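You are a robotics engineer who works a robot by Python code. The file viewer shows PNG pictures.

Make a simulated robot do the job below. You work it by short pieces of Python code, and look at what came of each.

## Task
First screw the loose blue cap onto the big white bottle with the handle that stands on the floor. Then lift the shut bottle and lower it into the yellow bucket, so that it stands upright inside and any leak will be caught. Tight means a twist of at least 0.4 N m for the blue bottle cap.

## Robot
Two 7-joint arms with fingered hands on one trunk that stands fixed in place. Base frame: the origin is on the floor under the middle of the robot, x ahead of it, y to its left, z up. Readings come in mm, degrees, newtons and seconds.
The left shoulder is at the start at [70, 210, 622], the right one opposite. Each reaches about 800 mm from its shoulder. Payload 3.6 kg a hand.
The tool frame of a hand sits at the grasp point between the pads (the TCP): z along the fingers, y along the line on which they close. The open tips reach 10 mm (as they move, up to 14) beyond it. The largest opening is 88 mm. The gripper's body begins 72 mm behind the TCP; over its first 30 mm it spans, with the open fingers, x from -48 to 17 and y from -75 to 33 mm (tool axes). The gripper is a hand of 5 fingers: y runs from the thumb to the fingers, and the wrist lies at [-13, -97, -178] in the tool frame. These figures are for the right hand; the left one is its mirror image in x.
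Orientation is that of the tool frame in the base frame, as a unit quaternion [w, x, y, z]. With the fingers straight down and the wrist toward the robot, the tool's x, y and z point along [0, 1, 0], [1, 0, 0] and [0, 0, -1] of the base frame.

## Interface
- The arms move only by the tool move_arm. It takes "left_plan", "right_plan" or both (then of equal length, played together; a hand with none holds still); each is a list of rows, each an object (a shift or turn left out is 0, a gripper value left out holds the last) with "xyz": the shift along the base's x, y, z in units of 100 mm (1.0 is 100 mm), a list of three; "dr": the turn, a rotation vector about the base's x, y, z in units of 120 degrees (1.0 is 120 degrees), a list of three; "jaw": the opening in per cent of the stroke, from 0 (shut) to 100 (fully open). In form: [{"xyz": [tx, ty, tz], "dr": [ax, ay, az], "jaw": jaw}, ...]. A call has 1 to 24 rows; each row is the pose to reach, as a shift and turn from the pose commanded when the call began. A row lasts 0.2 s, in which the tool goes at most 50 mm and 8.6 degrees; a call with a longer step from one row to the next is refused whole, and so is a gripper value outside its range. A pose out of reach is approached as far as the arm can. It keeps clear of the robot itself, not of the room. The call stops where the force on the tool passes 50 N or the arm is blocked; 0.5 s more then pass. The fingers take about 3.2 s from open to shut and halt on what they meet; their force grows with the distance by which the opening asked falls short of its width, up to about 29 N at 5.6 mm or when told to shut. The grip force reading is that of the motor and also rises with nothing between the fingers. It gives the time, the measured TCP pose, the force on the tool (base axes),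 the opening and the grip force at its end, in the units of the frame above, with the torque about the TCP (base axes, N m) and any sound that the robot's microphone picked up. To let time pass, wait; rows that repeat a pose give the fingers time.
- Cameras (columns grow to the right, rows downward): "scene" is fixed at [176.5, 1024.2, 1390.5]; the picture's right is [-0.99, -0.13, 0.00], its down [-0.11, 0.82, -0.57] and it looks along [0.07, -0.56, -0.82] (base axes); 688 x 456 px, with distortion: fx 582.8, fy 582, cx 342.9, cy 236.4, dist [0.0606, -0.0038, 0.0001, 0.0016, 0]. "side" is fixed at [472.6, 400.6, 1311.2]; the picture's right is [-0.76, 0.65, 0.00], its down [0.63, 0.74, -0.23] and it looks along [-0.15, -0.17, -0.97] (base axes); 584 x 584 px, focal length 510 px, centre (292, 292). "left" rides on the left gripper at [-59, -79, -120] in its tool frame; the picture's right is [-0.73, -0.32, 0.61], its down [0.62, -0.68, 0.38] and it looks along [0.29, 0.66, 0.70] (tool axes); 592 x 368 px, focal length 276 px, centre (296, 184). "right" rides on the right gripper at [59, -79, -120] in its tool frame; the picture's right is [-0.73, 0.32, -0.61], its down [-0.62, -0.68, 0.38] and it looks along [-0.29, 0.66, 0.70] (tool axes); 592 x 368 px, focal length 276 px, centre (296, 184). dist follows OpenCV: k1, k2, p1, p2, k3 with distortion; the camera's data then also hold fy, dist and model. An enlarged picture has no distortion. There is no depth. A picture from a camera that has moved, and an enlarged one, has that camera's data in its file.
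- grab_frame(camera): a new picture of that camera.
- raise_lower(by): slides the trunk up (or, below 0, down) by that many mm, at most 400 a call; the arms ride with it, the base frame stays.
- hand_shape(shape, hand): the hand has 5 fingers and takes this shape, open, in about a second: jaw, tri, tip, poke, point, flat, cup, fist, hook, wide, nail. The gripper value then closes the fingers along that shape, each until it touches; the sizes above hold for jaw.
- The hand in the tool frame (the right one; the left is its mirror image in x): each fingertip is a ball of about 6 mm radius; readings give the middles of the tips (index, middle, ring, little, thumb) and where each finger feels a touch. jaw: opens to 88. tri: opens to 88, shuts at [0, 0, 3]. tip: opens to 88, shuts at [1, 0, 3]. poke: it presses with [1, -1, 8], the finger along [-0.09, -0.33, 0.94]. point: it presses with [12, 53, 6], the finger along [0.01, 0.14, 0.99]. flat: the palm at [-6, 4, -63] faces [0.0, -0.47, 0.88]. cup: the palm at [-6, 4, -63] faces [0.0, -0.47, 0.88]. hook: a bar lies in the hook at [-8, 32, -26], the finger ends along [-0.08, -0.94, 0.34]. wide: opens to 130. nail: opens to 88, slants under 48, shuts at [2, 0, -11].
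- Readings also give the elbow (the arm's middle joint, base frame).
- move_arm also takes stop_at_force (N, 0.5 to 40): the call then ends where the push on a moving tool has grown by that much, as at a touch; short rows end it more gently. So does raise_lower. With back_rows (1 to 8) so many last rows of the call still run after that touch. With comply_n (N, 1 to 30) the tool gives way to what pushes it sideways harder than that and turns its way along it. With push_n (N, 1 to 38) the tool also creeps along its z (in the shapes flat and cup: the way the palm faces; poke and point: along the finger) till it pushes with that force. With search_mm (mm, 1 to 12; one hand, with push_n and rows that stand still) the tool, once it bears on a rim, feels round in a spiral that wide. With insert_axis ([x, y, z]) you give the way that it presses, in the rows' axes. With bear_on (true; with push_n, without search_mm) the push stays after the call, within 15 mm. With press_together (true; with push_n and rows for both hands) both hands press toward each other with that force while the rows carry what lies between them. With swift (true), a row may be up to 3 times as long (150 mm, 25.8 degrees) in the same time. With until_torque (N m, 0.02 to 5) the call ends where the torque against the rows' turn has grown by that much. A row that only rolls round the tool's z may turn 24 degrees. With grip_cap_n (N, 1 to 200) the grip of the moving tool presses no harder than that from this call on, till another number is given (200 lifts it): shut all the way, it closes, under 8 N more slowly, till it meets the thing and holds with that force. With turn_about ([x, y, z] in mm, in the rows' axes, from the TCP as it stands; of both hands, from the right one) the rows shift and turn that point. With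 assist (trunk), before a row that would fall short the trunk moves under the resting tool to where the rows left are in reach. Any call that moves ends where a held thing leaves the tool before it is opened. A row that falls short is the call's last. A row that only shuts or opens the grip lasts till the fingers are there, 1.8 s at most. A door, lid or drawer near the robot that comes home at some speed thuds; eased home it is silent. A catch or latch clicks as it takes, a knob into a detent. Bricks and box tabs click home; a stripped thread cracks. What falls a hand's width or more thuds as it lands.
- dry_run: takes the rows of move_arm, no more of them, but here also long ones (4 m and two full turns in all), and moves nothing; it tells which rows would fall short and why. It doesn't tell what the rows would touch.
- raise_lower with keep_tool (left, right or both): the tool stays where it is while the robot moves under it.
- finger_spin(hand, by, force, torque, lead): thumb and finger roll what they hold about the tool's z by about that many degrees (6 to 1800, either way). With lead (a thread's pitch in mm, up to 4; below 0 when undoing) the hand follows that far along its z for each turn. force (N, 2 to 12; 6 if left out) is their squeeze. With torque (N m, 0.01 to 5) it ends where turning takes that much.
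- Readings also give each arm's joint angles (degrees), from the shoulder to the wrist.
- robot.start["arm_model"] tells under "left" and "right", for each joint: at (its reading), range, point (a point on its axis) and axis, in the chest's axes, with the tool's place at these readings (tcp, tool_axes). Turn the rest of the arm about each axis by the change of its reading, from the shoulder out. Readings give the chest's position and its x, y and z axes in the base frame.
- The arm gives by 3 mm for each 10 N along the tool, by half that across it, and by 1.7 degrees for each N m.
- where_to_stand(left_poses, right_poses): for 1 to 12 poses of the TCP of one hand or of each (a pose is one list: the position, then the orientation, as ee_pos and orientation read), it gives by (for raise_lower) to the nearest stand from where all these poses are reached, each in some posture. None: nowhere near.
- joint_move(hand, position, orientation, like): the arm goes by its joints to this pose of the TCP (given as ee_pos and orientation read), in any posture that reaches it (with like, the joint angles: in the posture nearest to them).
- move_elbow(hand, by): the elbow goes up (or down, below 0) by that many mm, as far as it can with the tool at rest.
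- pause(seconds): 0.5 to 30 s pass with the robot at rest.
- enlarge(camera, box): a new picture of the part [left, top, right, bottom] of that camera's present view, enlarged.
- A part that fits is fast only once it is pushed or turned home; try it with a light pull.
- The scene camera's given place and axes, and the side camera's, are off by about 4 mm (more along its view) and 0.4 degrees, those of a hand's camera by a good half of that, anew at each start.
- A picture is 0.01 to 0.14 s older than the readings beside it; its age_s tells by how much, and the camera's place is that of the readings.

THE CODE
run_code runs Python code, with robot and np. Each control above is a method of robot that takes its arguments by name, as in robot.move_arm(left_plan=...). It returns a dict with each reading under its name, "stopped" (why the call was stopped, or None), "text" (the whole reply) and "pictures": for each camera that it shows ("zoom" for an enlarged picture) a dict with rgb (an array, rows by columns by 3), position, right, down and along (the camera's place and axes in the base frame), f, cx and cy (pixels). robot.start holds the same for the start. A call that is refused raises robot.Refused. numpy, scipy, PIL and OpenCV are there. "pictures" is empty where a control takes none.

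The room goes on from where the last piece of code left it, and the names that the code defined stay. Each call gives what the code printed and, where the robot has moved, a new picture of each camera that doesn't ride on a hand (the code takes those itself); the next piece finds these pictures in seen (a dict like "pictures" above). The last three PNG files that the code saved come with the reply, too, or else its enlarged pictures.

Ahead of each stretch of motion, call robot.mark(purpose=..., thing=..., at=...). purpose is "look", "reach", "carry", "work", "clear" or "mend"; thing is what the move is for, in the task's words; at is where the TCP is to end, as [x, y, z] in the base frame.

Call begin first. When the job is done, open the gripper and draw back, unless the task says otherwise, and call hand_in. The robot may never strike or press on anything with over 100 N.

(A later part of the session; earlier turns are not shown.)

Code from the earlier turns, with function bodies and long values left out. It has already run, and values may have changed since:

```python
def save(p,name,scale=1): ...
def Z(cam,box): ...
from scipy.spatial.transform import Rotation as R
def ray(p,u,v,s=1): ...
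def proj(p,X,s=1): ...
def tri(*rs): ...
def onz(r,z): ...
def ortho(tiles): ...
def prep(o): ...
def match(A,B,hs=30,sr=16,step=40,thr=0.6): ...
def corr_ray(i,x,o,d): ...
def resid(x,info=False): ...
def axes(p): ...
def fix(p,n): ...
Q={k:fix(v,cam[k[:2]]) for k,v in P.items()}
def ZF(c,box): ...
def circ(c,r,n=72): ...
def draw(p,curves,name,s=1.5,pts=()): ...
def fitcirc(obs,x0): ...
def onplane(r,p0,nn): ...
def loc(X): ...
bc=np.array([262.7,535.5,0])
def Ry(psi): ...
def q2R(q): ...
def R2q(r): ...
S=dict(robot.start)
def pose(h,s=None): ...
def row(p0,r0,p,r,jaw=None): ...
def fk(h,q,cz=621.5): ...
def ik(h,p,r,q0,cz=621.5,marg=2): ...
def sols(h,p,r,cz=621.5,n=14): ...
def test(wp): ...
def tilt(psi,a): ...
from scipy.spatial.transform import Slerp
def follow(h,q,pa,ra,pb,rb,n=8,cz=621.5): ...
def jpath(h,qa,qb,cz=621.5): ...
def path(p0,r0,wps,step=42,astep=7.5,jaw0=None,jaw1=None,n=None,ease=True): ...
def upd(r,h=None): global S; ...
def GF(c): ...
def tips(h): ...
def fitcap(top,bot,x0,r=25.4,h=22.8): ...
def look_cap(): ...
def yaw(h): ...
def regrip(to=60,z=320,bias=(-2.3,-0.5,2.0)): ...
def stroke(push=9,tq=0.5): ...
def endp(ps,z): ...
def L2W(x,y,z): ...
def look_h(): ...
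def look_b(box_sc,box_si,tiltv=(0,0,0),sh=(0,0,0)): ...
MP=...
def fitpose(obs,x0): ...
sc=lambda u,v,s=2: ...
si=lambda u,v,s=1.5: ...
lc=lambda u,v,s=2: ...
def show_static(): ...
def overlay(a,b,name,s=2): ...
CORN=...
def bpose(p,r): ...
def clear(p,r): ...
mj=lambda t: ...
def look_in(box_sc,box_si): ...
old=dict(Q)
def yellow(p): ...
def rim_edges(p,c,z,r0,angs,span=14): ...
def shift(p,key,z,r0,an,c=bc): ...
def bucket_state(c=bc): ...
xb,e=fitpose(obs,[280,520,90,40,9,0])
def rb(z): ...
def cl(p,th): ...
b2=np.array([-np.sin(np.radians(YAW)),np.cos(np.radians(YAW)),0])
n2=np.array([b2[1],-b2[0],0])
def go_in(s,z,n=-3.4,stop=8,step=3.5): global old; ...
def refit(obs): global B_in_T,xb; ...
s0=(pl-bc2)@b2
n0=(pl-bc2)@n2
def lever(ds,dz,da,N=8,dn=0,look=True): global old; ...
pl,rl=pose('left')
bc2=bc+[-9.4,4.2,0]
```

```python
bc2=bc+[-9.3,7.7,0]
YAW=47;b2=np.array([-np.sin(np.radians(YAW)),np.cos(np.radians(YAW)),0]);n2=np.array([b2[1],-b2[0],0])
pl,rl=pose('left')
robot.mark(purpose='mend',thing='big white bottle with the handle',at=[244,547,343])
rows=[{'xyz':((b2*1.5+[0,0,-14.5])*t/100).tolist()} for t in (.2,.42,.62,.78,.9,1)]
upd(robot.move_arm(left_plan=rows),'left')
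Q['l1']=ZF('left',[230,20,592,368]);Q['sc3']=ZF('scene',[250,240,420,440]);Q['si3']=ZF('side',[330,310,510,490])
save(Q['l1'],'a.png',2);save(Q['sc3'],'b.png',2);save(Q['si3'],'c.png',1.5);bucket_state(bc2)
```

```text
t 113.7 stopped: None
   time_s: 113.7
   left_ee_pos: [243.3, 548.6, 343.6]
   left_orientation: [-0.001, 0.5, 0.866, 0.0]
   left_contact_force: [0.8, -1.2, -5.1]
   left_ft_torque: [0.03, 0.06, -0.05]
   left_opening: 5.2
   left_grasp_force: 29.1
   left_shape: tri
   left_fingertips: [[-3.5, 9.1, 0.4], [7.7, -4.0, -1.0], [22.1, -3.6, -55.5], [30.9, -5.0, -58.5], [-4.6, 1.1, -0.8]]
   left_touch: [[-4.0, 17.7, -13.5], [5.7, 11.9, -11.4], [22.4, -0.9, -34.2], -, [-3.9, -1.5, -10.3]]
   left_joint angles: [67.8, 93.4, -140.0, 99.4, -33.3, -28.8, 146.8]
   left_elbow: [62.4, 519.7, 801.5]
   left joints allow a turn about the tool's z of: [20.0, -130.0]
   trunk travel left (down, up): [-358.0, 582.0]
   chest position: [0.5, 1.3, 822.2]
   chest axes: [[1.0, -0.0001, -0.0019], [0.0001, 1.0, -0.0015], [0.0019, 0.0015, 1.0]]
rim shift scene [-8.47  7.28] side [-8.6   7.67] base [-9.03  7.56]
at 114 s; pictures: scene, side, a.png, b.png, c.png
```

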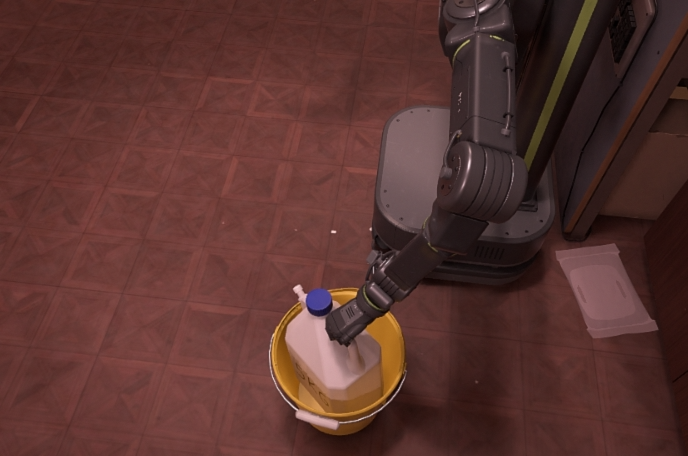

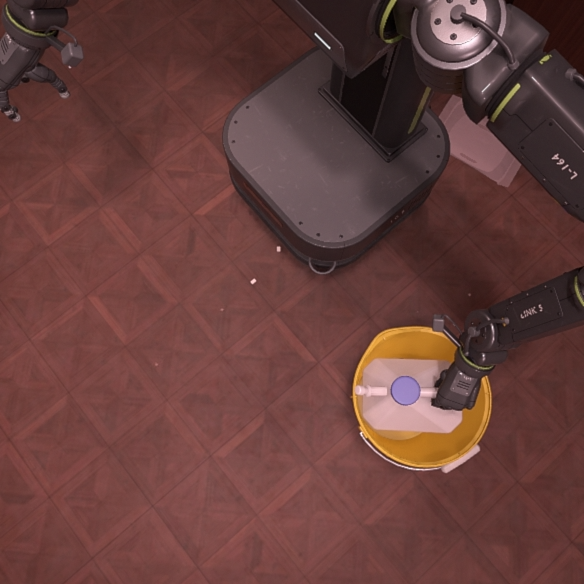

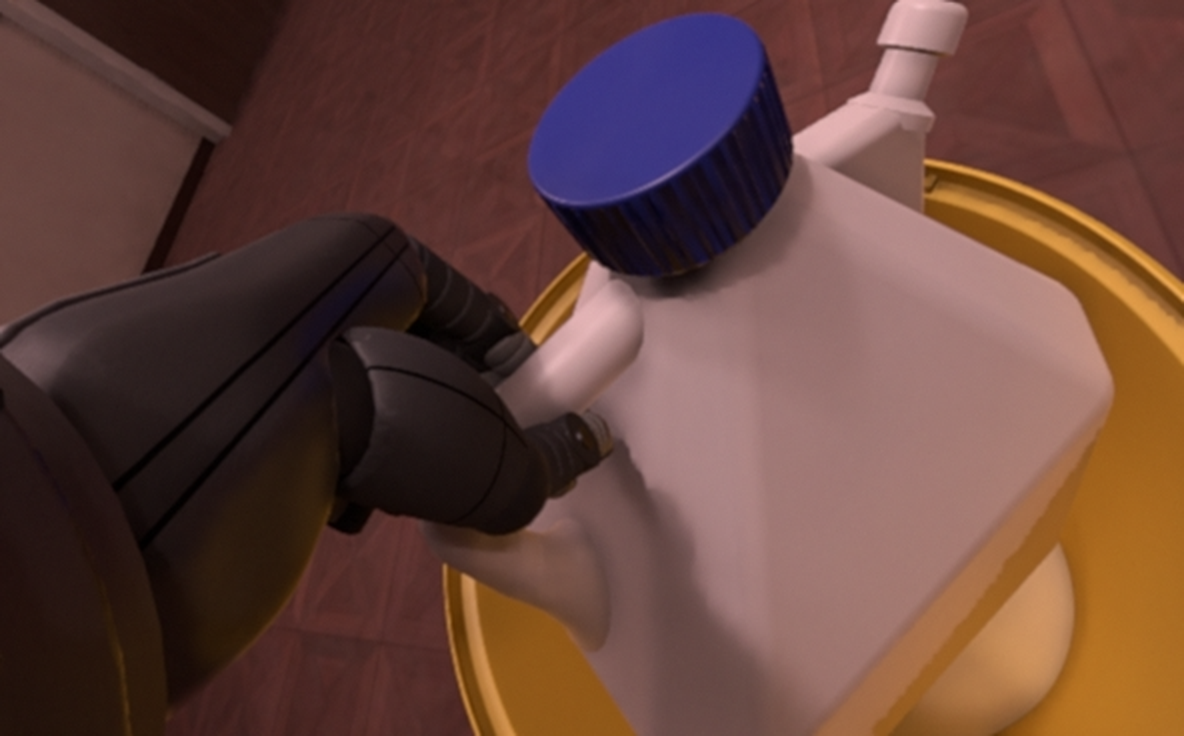

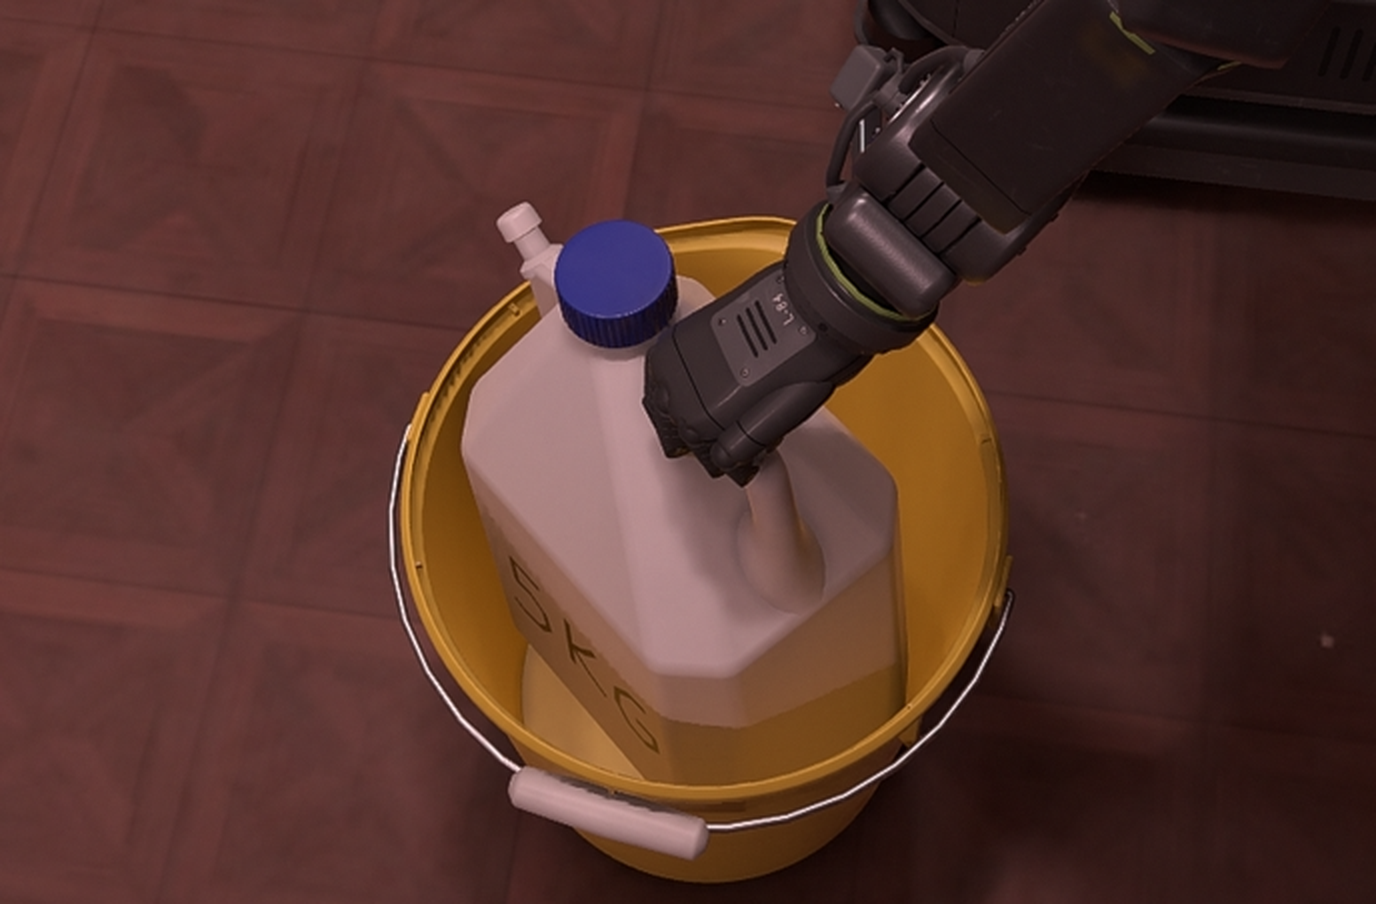

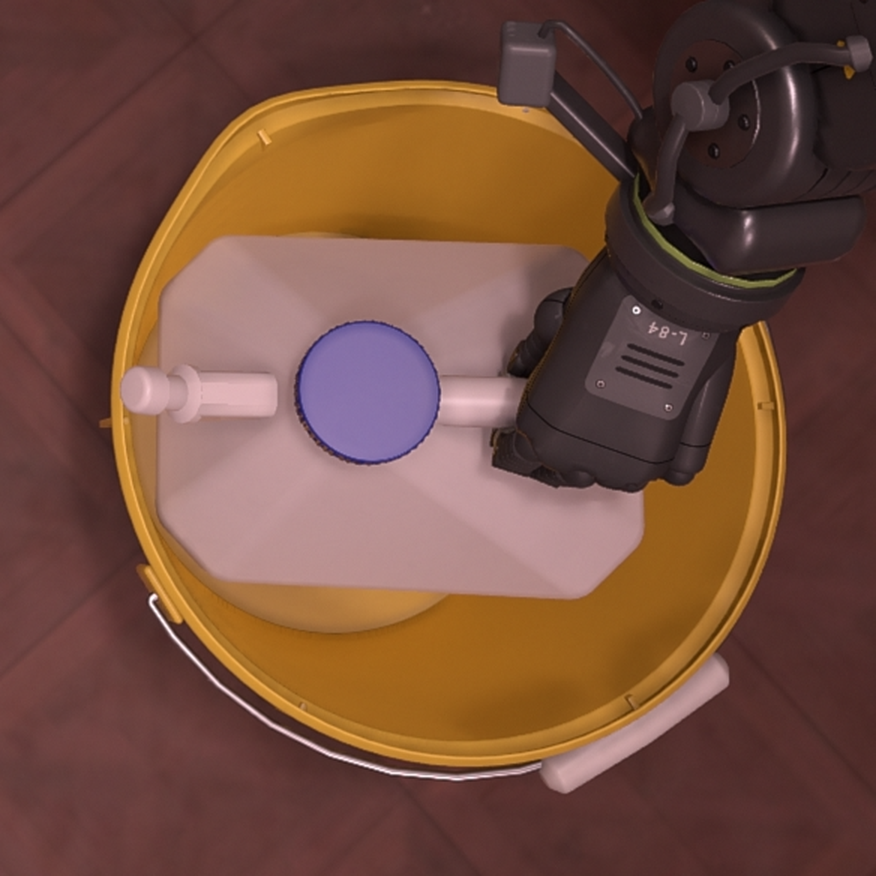

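```python
bc2=bc+[-8.6,7.5,0]
refit([('foot',sc(808,608)),('spout',si(135,389)),('spout',sc(515,211)),('cap',sc(615,268)),('cap',si(369,391)),('cap',lc(644,112)),('s5',lc(1113,388)),('s5',si(221,236)),('s8',si(224,580)),('s8',sc(462,448)),('s1',si(581,598)),('s4',sc(896,481)),('s2',si(642,538)),('s6',si(161,293)),('s7',si(158,518))])
Rb=R.from_euler('ZXY',xb[3:6],degrees=True)
B2W=lambda v: Rb.apply(v)+xb[:3]
pl,rl=pose('left')
up=Rb.apply([0,0,1]);tl=R.from_rotvec(np.cross([0,0,1],up))
RC=tl*Ry(42)
CG=B2W([0,0,312.5])
print(CG)
robot.mark(purpose='mend',thing='big white bottle with the handle',at=CG.tolist())
w=path(pl,rl,[(pl+up*32,rl),(B2W([-2,48,338]),Slerp([0,1],R.concatenate([rl,RC]))(.4)),(B2W([0,8,345]),RC),(B2W([0,0,338]),RC)],step=16,jaw0=45,jaw1=84)
rows=[{'xyz':[0,0,-0.015]},{'xyz':[0,0,-0.015],'jaw':45}]+w
print(len(rows),robot.dry_run(left_plan=rows+[row(pl,rl,CG,RC),row(pl,rl,CG+b2*20+[0,0,12],Ry(42)),row(pl,rl,CG+b2*42+[0,0,20],Ry(42)),row(pl,rl,CG+b2*42+[0,0,-60],Ry(42))])['text'])
```

```text
[270.85 533.94  65.52  47.04   7.4   -1.14] [1.47 0.39 1.28 0.85 0.95 1.43 1.22 1.04 2.25 0.49 0.13 0.45 0.36 1.16 1.51]
tcp in bottle [ -2.62  65.73 271.98]
[[216.85 646.64  97.7  110.13  -0.27]
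 [153.99 579.49  95.87 106.55   3.13]
 [294.05 449.05  71.01 102.09   5.22]
 [356.91 516.2   72.83 106.24   1.24]
 [308.16 431.13 244.51 124.25  -0.35]
 [371.02 498.28 246.34 125.18  -1.11]]
[296.06 501.94 375.36]
11 every row is in reach
left fingertips at the last pose, as now bent (base frame): [[274.0, 535.0, 310.0], [258.0, 535.0, 312.0], [249.0, 545.0, 366.0], [241.0, 551.0, 370.0], [269.0, 528.0, 312.0]]
at 114 s; pictures: scene, side
```

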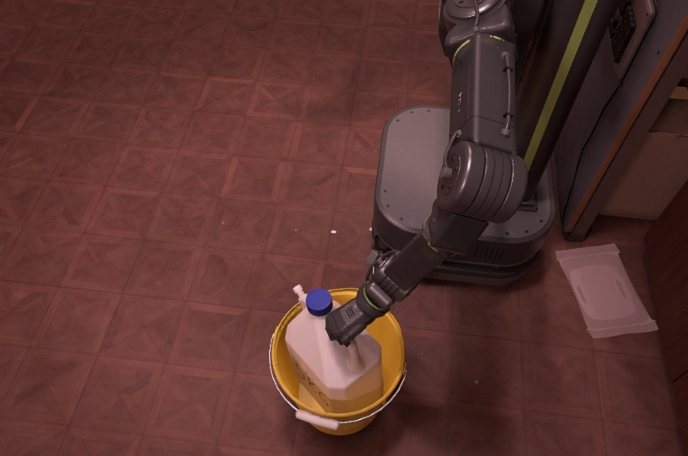

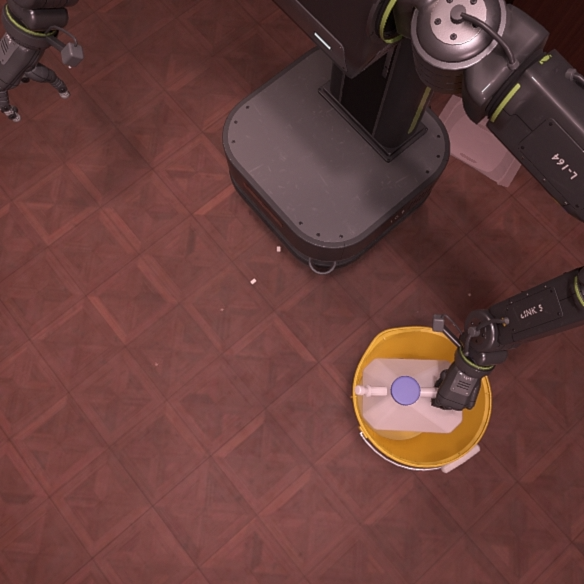

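```python
old=dict(Q)
upd(robot.move_arm(left_plan=rows[:2]),'left')
assert S['left_opening']>33 and np.linalg.norm(S['left_contact_force'])<8
pl,rl=pose('left')
w=path(pl,rl,[(pl+up*32,rl),(B2W([-2,48,338]),Slerp([0,1],R.concatenate([rl,RC]))(.4)),(B2W([0,8,344]),RC),(B2W([0,0,338]),RC)],step=16,jaw0=45,jaw1=84)
upd(robot.move_arm(left_plan=w),'left')
def look_fix():
    Rb=R.from_euler('ZXY',xb[3:6],degrees=True)
    pts=Rb.apply(np.r_[CORN[8:],[MP['foot'],MP['spout'],MP['cap']]])+xb[:3]
    cs=[Rb.apply(circ([0,0,325.2],25.2))+xb[:3]]
    Q['l1']=ZF('left',[230,100,592,368]);Q['sc3']=ZF('scene',[250,240,420,440]);Q['si3']=ZF('side',[330,310,510,490])
    draw(Q['l1'],cs,'a.png',2,pts);draw(Q['sc3'],cs,'b.png',2,pts);draw(Q['si3'],cs,'c.png',1.5,pts);bucket_state(bc2)
look_fix();print(Rb.inv().apply(pose('left')[0]-xb[:3]))
```

```text
t 115.8 stopped: None
   time_s: 115.8
   left_ee_pos: [242.6, 550.7, 344.2]
   left_orientation: [0.001, 0.498, 0.867, 0.006]
   left_contact_force: [-5.1, 5.4, 20.0]
   left_ft_torque: [0.19, -0.06, 0.07]
   left_opening: 43.0
   left_grasp_force: 0.2
   left_shape: tri
   left_fingertips: [[-6.8, 31.3, 2.8], [7.1, 24.8, 3.8], [20.7, -6.9, -47.7], [30.3, -6.9, -52.3], [-0.2, -26.1, 1.9]]
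   left_touch: [[-9.6, 34.1, 10.4], -, [19.6, -0.7, -28.8], -, -]
   left_joint angles: [67.6, 92.9, -140.4, 98.8, -34.1, -29.5, 148.1]
   left_elbow: [62.6, 519.1, 801.3]
   left joints allow a turn about the tool's z of: [20.0, -130.0]
   trunk travel left (down, up): [-358.0, 582.0]
   chest position: [-0.0, -0.6, 822.1]
   chest axes: [[1.0, 0.0001, -0.0001], [-0.0001, 1.0, 0.0011], [0.0001, -0.0011, 1.0]]
Traceback (most recent call last):
  File "code65", line 4, in <module>
    assert S['left_opening']>33 and np.linalg.norm(S['left_contact_force'])<8
           ^^^^^^^^^^^^^^^^^^^^^^^^^^^^^^^^^^^^^^^^^^^^^^^^^^^^^^^^^^^^^^^^^^
AssertionError
at 116 s; pictures: scene, side
```

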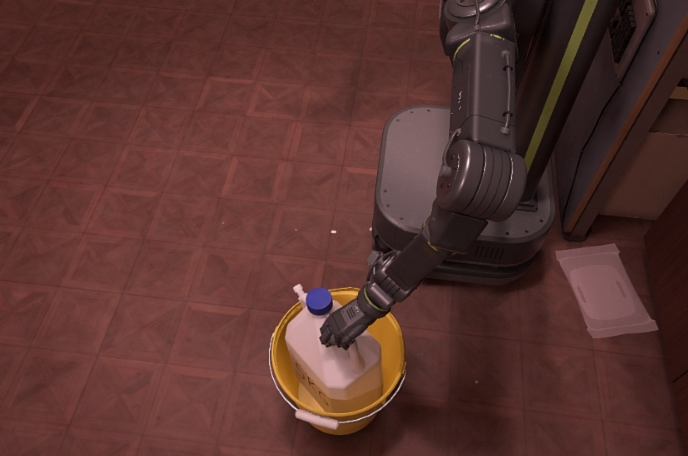

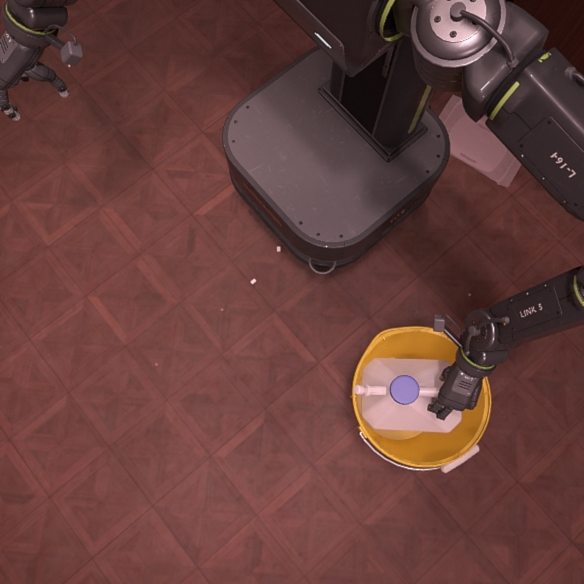

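```python
pl,rl=pose('left');pc=pl-np.array([-0.8,0.8,6.0])
w=path(pc,rl,[(pl+up*30,rl),(B2W([-2,48,338]),Slerp([0,1],R.concatenate([rl,RC]))(.4)),(B2W([0,8,344]),RC),(B2W([0,0,338]),RC)],step=16,jaw0=45,jaw1=84)
upd(robot.move_arm(left_plan=w),'left')
def look_fix():
    Rb=R.from_euler('ZXY',xb[3:6],degrees=True)
    pts=Rb.apply(np.r_[CORN[8:],[MP['foot'],MP['spout'],MP['cap']]])+xb[:3]
    cs=[Rb.apply(circ([0,0,325.2],25.2))+xb[:3]]
    Q['l1']=ZF('left',[230,100,592,368]);Q['sc3']=ZF('scene',[250,240,420,440]);Q['si3']=ZF('side',[330,310,510,490])
    draw(Q['l1'],cs,'a.png',2,pts);draw(Q['sc3'],cs,'b.png',2,pts);draw(Q['si3'],cs,'c.png',1.5,pts);bucket_state(bc2)
look_fix();print(Rb.inv().apply(pose('left')[0]-xb[:3]))
```

```text
t 119.0 stopped: None
   time_s: 119.0
   left_ee_pos: [298.7, 498.7, 401.1]
   left_orientation: [-0.061, 0.408, 0.911, 0.022]
   left_contact_force: [-0.5, -0.2, 1.0]
   left_ft_torque: [-0.01, 0.0, -0.01]
   left_opening: 74.3
   left_grasp_force: 0.1
   left_shape: tri
   left_fingertips: [[-8.0, 43.5, 2.7], [7.1, 42.1, 2.9], [20.1, -5.6, -45.6], [30.3, -6.9, -52.3], [-0.1, -43.0, 3.4]]
   left_joint angles: [51.6, 92.9, -106.9, 116.7, 9.9, -52.9, 111.6]
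   left_elbow: [76.4, 516.3, 811.5]
   left joints allow a turn about the tool's z of: [50.0, -40.0]
   trunk travel left (down, up): [-358.0, 582.0]
   chest position: [1.2, 1.0, 821.1]
   chest axes: [[1.0, 0.0, -0.0018], [0.0, 1.0, -0.0008], [0.0018, 0.0008, 1.0]]
rim shift scene [-7.92  6.85] side [-8.    6.86] base [-8.41  6.85]
[ -0.05  -0.79 338.57]
at 119 s; pictures: scene, side, a.png, b.png, c.png
```

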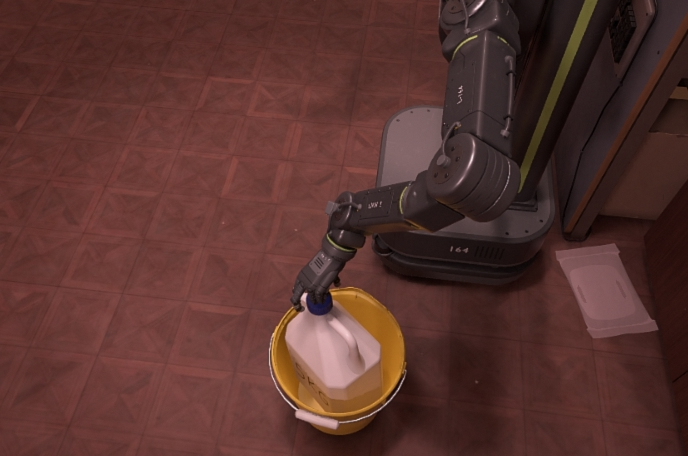

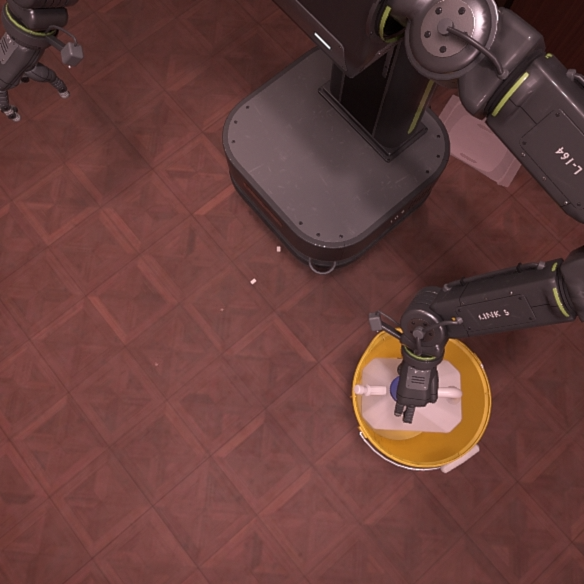

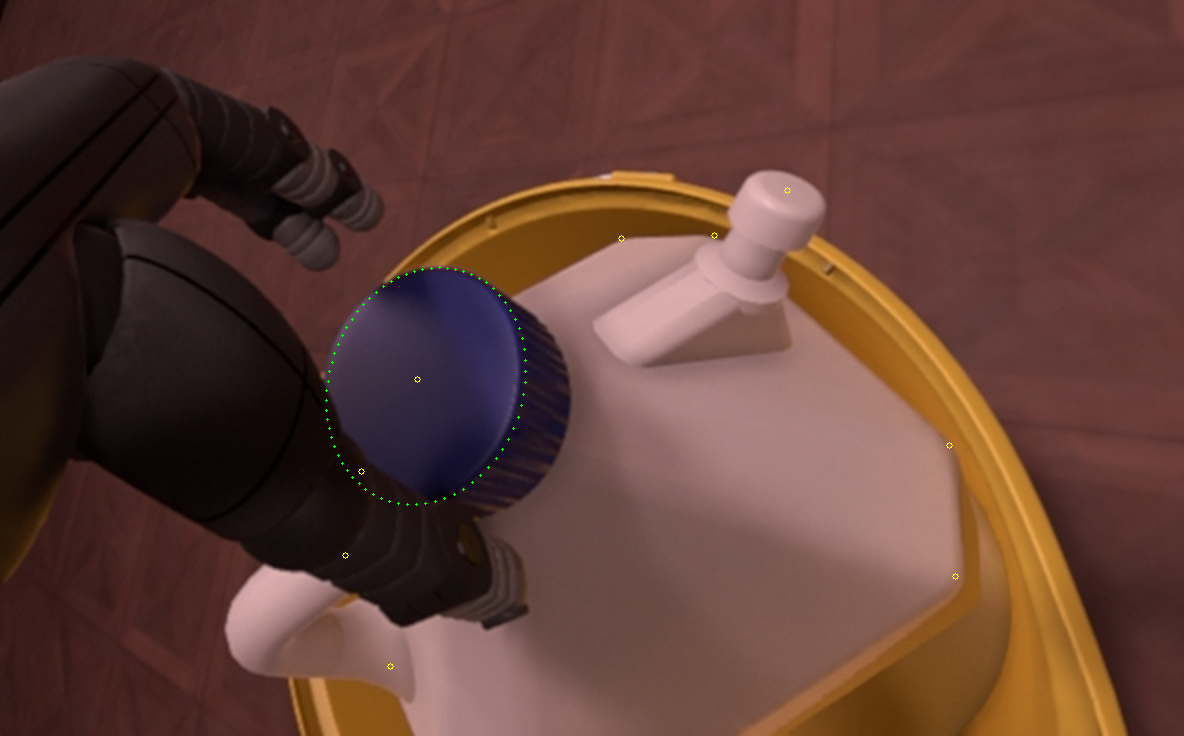

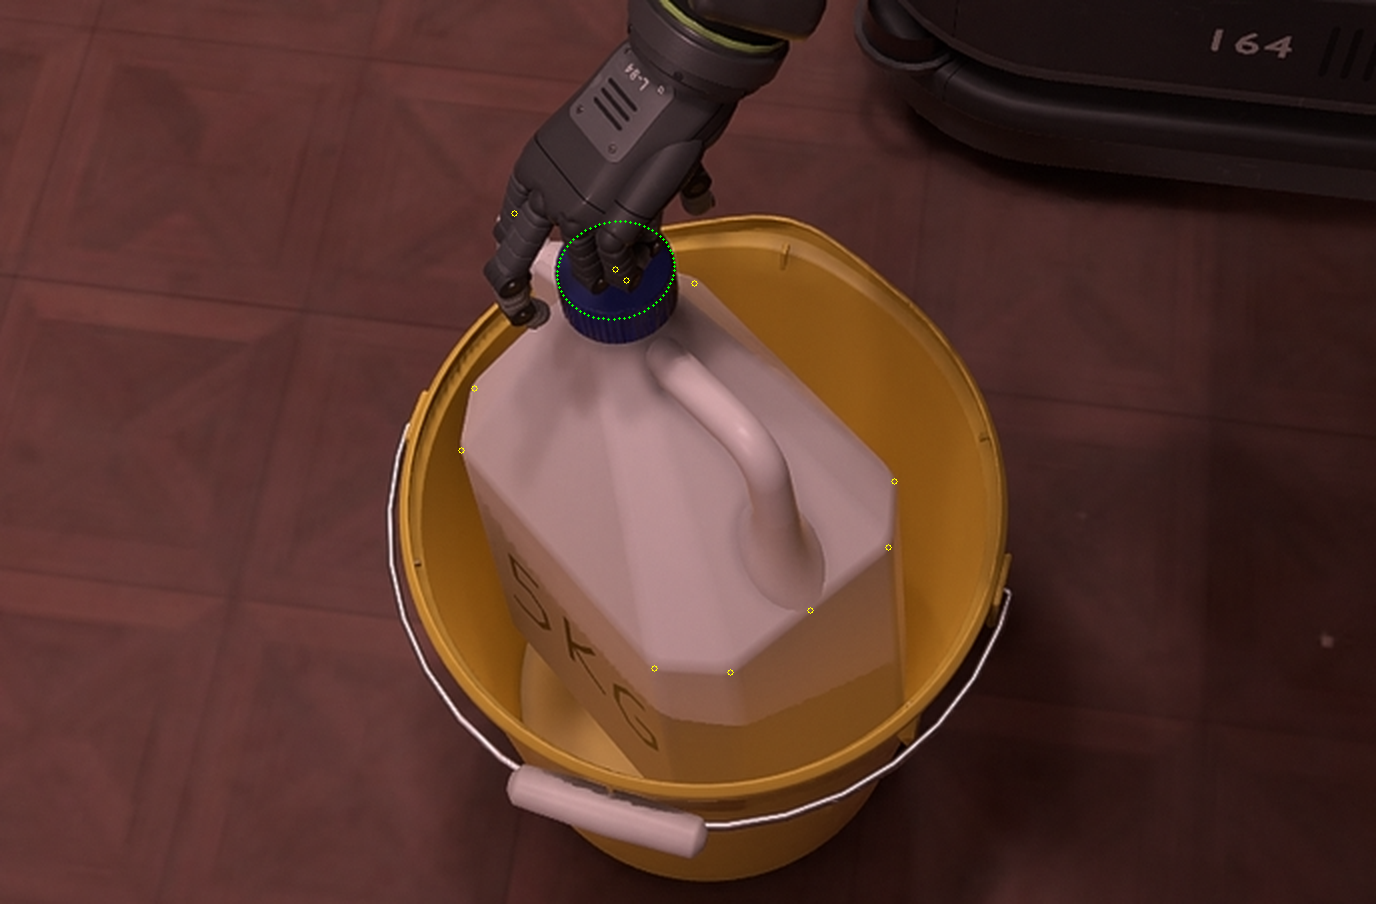

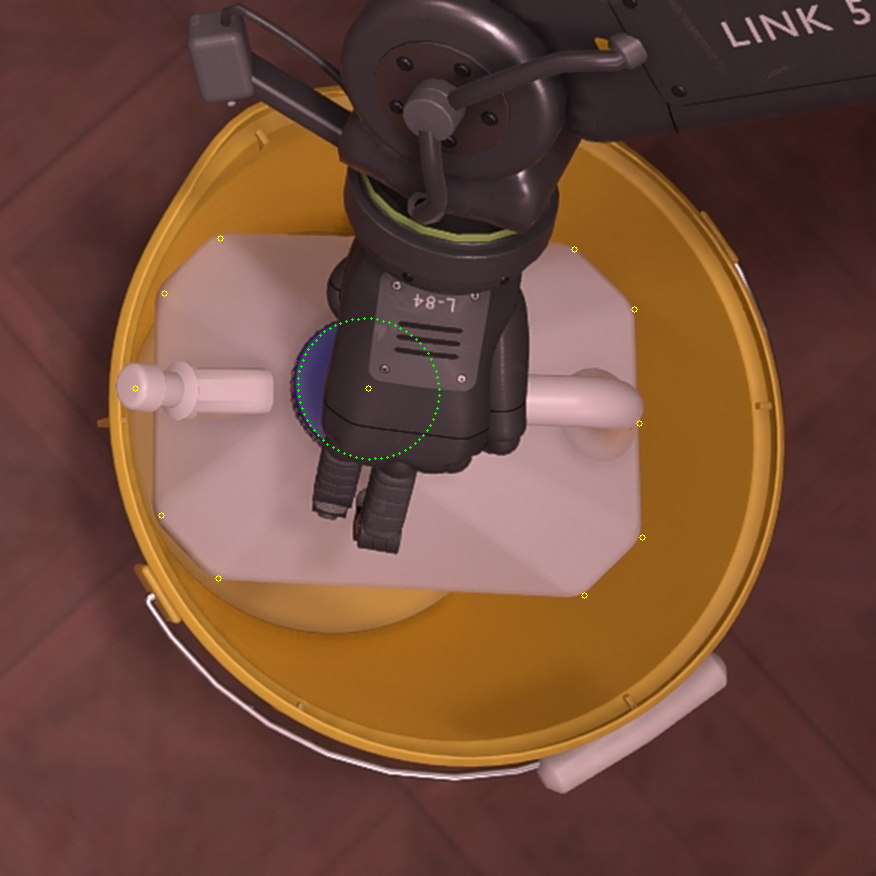

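```python
pl,rl=pose('left')
tg=B2W([0,-0.8,312.5])
rows=[{'xyz':((tg-pl)*t/100).tolist()} for t in (.3,.65,.9,1)]
upd(robot.move_arm(left_plan=rows+[dict(rows[-1],jaw=0)]),'left')
pl,rl=pose('left');print(Rb.inv().apply(pl-xb[:3]))
assert np.linalg.norm(S['left_contact_force'])<8 and S['left_opening']>28
B_in_T=(rl.inv().apply(xb[:3]+[0.6,-0.6,0]-pl),rl.inv()*Rb)
Q['l1']=ZF('left',[230,40,592,368])
def arc(steps,stop=None):
    global old
    rows=[{'xyz':((b2*s+n2*n+[0,0,z])/100).tolist(),'dr':(-a*n2/120).tolist()} for s,n,z,a in steps]
    d=robot.dry_run(left_plan=rows)['text'];assert d.startswith('every'),d
    old=dict(Q)
    upd(robot.move_arm(left_plan=rows,stop_at_force=stop) if stop else robot.move_arm(left_plan=rows),'left')
    pl,rl=pose('left');F=np.array(S['left_contact_force']);T=np.array(S['left_ft_torque'])
    print('s,n,z',(pl-bc2)@b2,(pl-bc2)@n2,pl[2],'F b,n,z',F@b2,F@n2,F[2],'M',T@n2,T@b2,T[2])
    look_in([250,240,420,440],[330,310,510,490]);bucket_state(bc2)
bc2=bc+[-8,6.9,0]
arc([(0,0,1,0),(0.3,0,3,0),(0.7,0,5,0),(1.5,0,7,0),(3.5,0.3,9,.5),(6.5,0.7,10.5,1.1),(9.5,1.1,12,1.7),(12,1.5,13,2.2)])
```

```text
t 122.4 stopped: None
   time_s: 122.4
   left_ee_pos: [295.4, 501.7, 373.8]
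   left_orientation: [-0.061, 0.408, 0.911, 0.022]
   left_contact_force: [-0.6, 1.2, -0.7]
   left_ft_torque: [0.01, -0.01, 0.03]
   left_opening: 36.8
   left_grasp_force: 20.3
   left_shape: tri
   left_fingertips: [[-7.6, 28.3, 2.7], [8.3, 27.9, 3.3], [20.8, -6.4, -51.1], [29.8, -6.6, -56.6], [0.4, -27.0, 3.0]]
   left_touch: [[-7.6, 25.0, 3.0], [7.0, 25.0, 3.1], -, -, [0.0, -23.6, 3.3]]
   left_joint angles: [49.4, 89.4, -108.5, 112.4, 6.4, -51.5, 116.4]
   left_elbow: [87.6, 519.3, 794.7]
   left joints allow a turn about the tool's z of: [340.0, -90.0]
   trunk travel left (down, up): [-358.0, 582.0]
   chest position: [1.2, 1.0, 821.1]
   chest axes: [[1.0, 0.0, -0.0017], [0.0, 1.0, -0.0009], [0.0017, 0.0009, 1.0]]
[ -0.65   0.11 310.93]
t 124.7 stopped: None
   time_s: 124.7
   left_ee_pos: [286.8, 511.1, 385.5]
   left_orientation: [-0.043, 0.408, 0.912, 0.015]
   left_contact_force: [-0.7, 1.6, -19.4]
   left_ft_torque: [0.04, 0.04, -0.03]
   left_opening: 35.3
   left_grasp_force: 29.0
   left_shape: tri
   left_fingertips: [[-7.6, 28.3, 2.7], [7.0, 28.2, 3.4], [21.8, -3.9, -55.3], [31.4, -4.8, -58.4], [0.0, -27.2, 2.8]]
   left_touch: [[-7.4, 25.4, 4.0], [6.1, 24.0, 3.5], -, -, [-0.6, -23.7, 2.9]]
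   left_joint angles: [49.0, 93.4, -108.2, 113.9, 4.7, -47.8, 117.6]
   left_elbow: [67.0, 518.5, 808.0]
   left joints allow a turn about the tool's z of: [340.0, -90.0]
   trunk travel left (down, up): [-358.0, 582.0]
   chest position: [2.9, 2.5, 822.0]
   chest axes: [[1.0, 0.0001, -0.003], [-0.0001, 1.0, -0.0032], [0.003, 0.0032, 1.0]]
s,n,z -44.82300249193156 -0.9992235026737859 385.5 F b,n,z 1.6031449672334168 0.6927670705469239 -19.4 M 0.05653408246726676 -0.001974213662266878 -0.03
rim shift scene [-11.45   9.05] side [-12.54  10.98] base [-7.07  7.42]
at 125 s; pictures: scene, side, a.png, b.png, c.png
```

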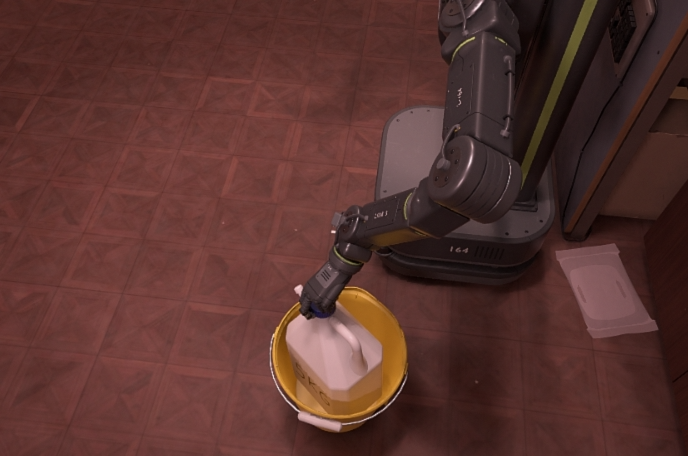

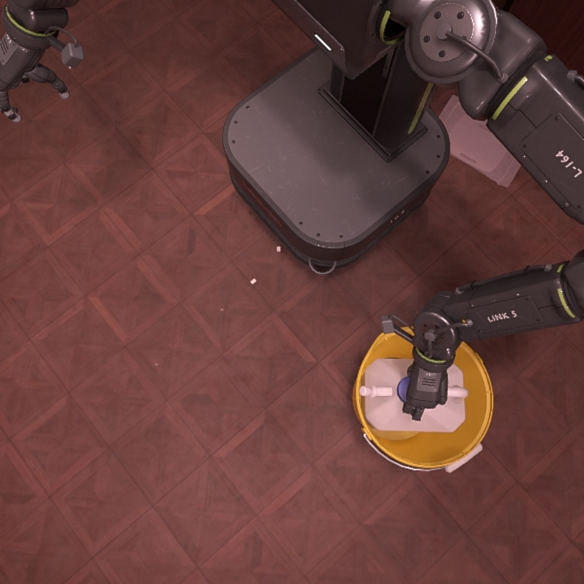

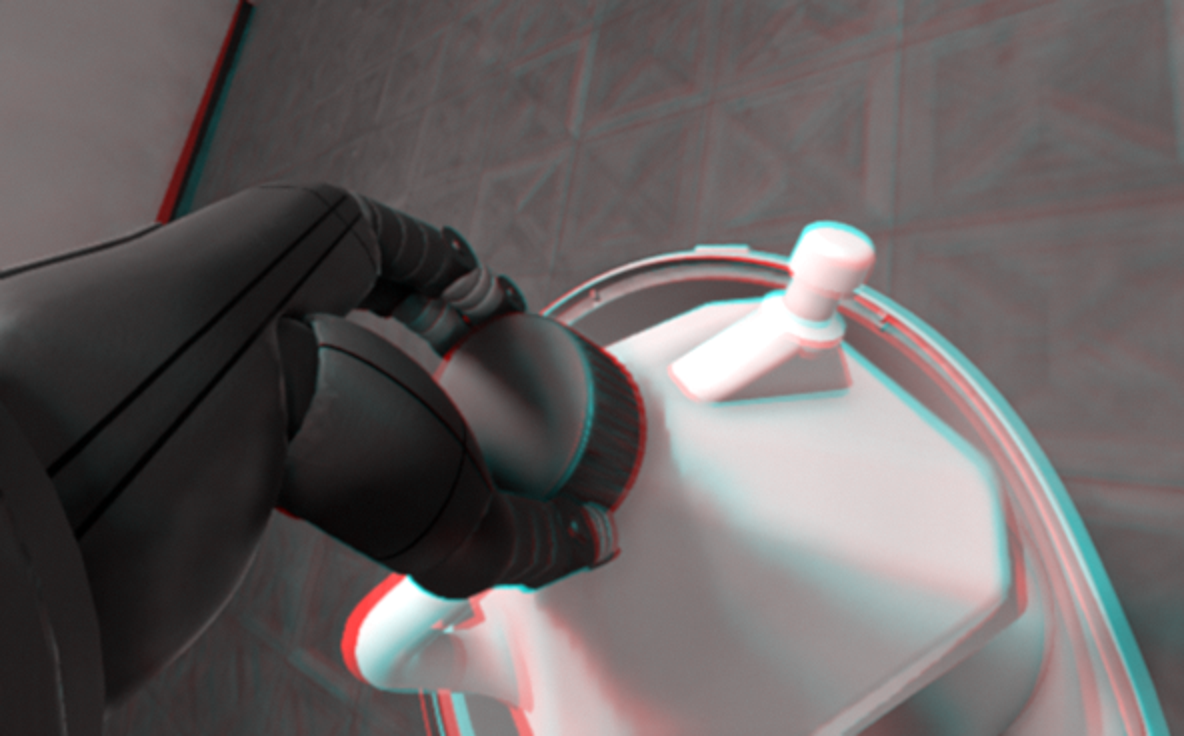

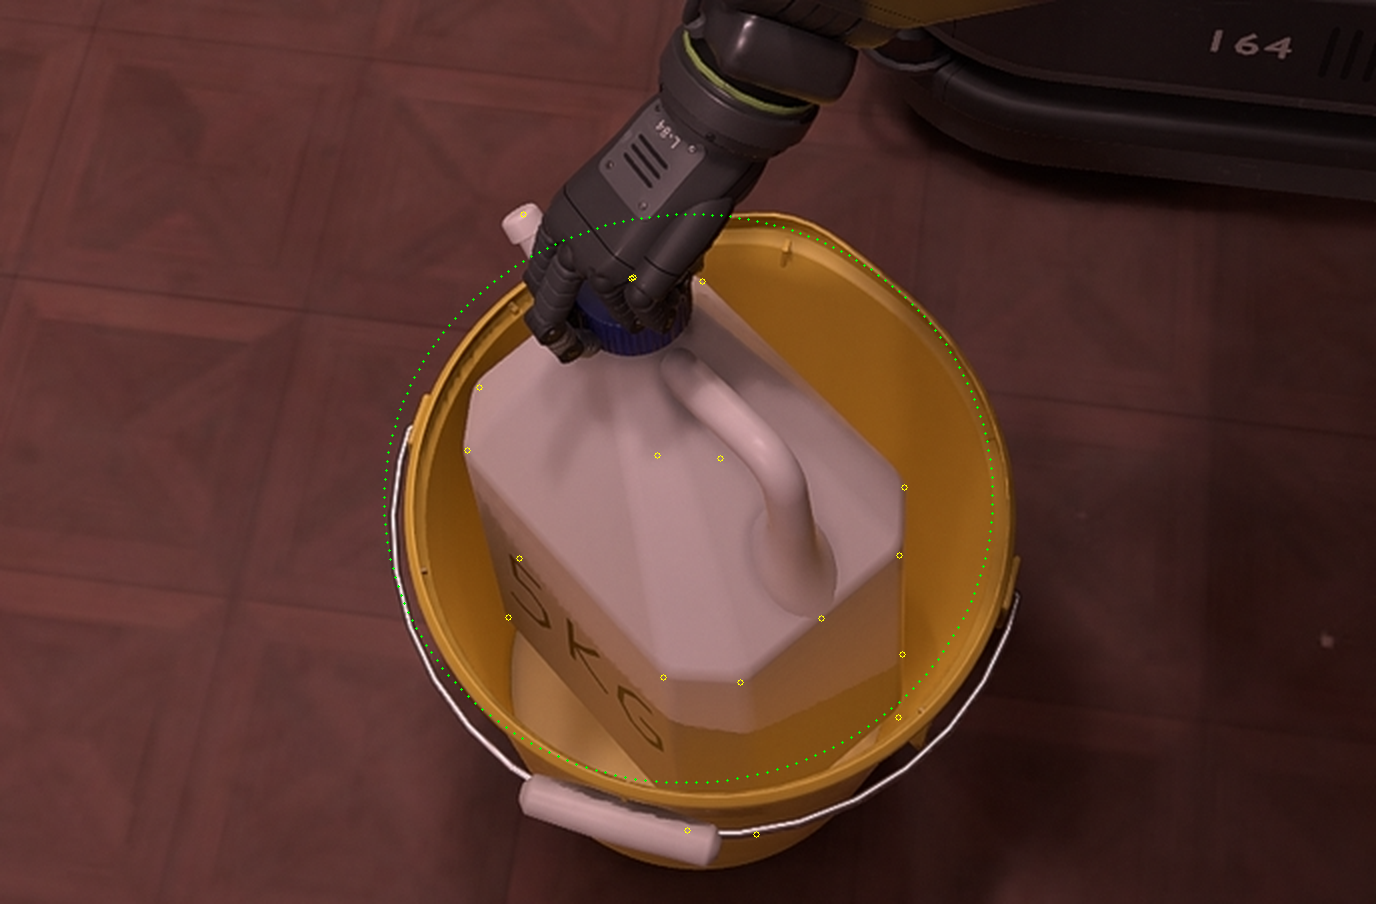

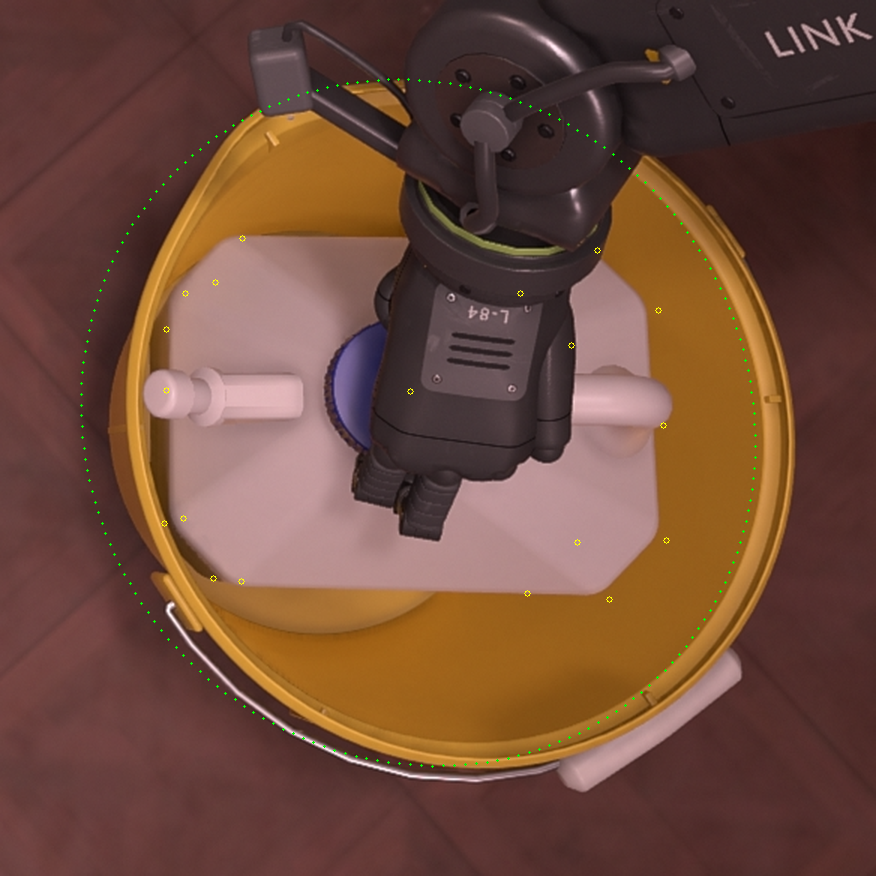

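```python
old=dict(Q)
upd(robot.pause(seconds=3),'left')
look_in([250,240,420,440],[330,310,510,490]);bucket_state(bc2)
overlay(old['si3'],Q['si3'],'c.png',1.5)
```

```text
t 127.7 stopped: None
   time_s: 127.7
   left_ee_pos: [287.1, 510.9, 385.8]
   left_orientation: [-0.043, 0.408, 0.912, 0.014]
   left_contact_force: [-0.3, 0.1, -19.7]
   left_mean force: [-0.55, 0.64, -19.58]
   left_ft_torque: [0.02, 0.04, -0.02]
   left_opening: 35.3
   left_grasp_force: 29.6
   left_shape: tri
   left_fingertips: [[-7.6, 28.3, 2.7], [7.0, 28.2, 3.4], [21.8, -3.9, -55.3], [31.4, -4.8, -58.4], [0.0, -27.2, 2.8]]
   left_touch: [[-7.0, 25.1, 3.9], [6.4, 25.1, 4.4], -, -, [-1.2, -24.0, 3.1]]
   left_joint angles: [49.1, 93.4, -108.2, 113.9, 4.7, -47.8, 117.6]
   left_elbow: [67.0, 518.5, 808.0]
   trunk travel left (down, up): [-358.0, 582.0]
   chest position: [3.0, 2.4, 822.0]
   chest axes: [[1.0, 0.0, -0.003], [0.0, 1.0, -0.0031], [0.003, 0.0031, 1.0]]
rim shift scene [-10.54   7.91] side [-12.04  10.04] base [-0.07  0.99]
at 128 s; pictures: scene, side, a.png, b.png, c.png
```

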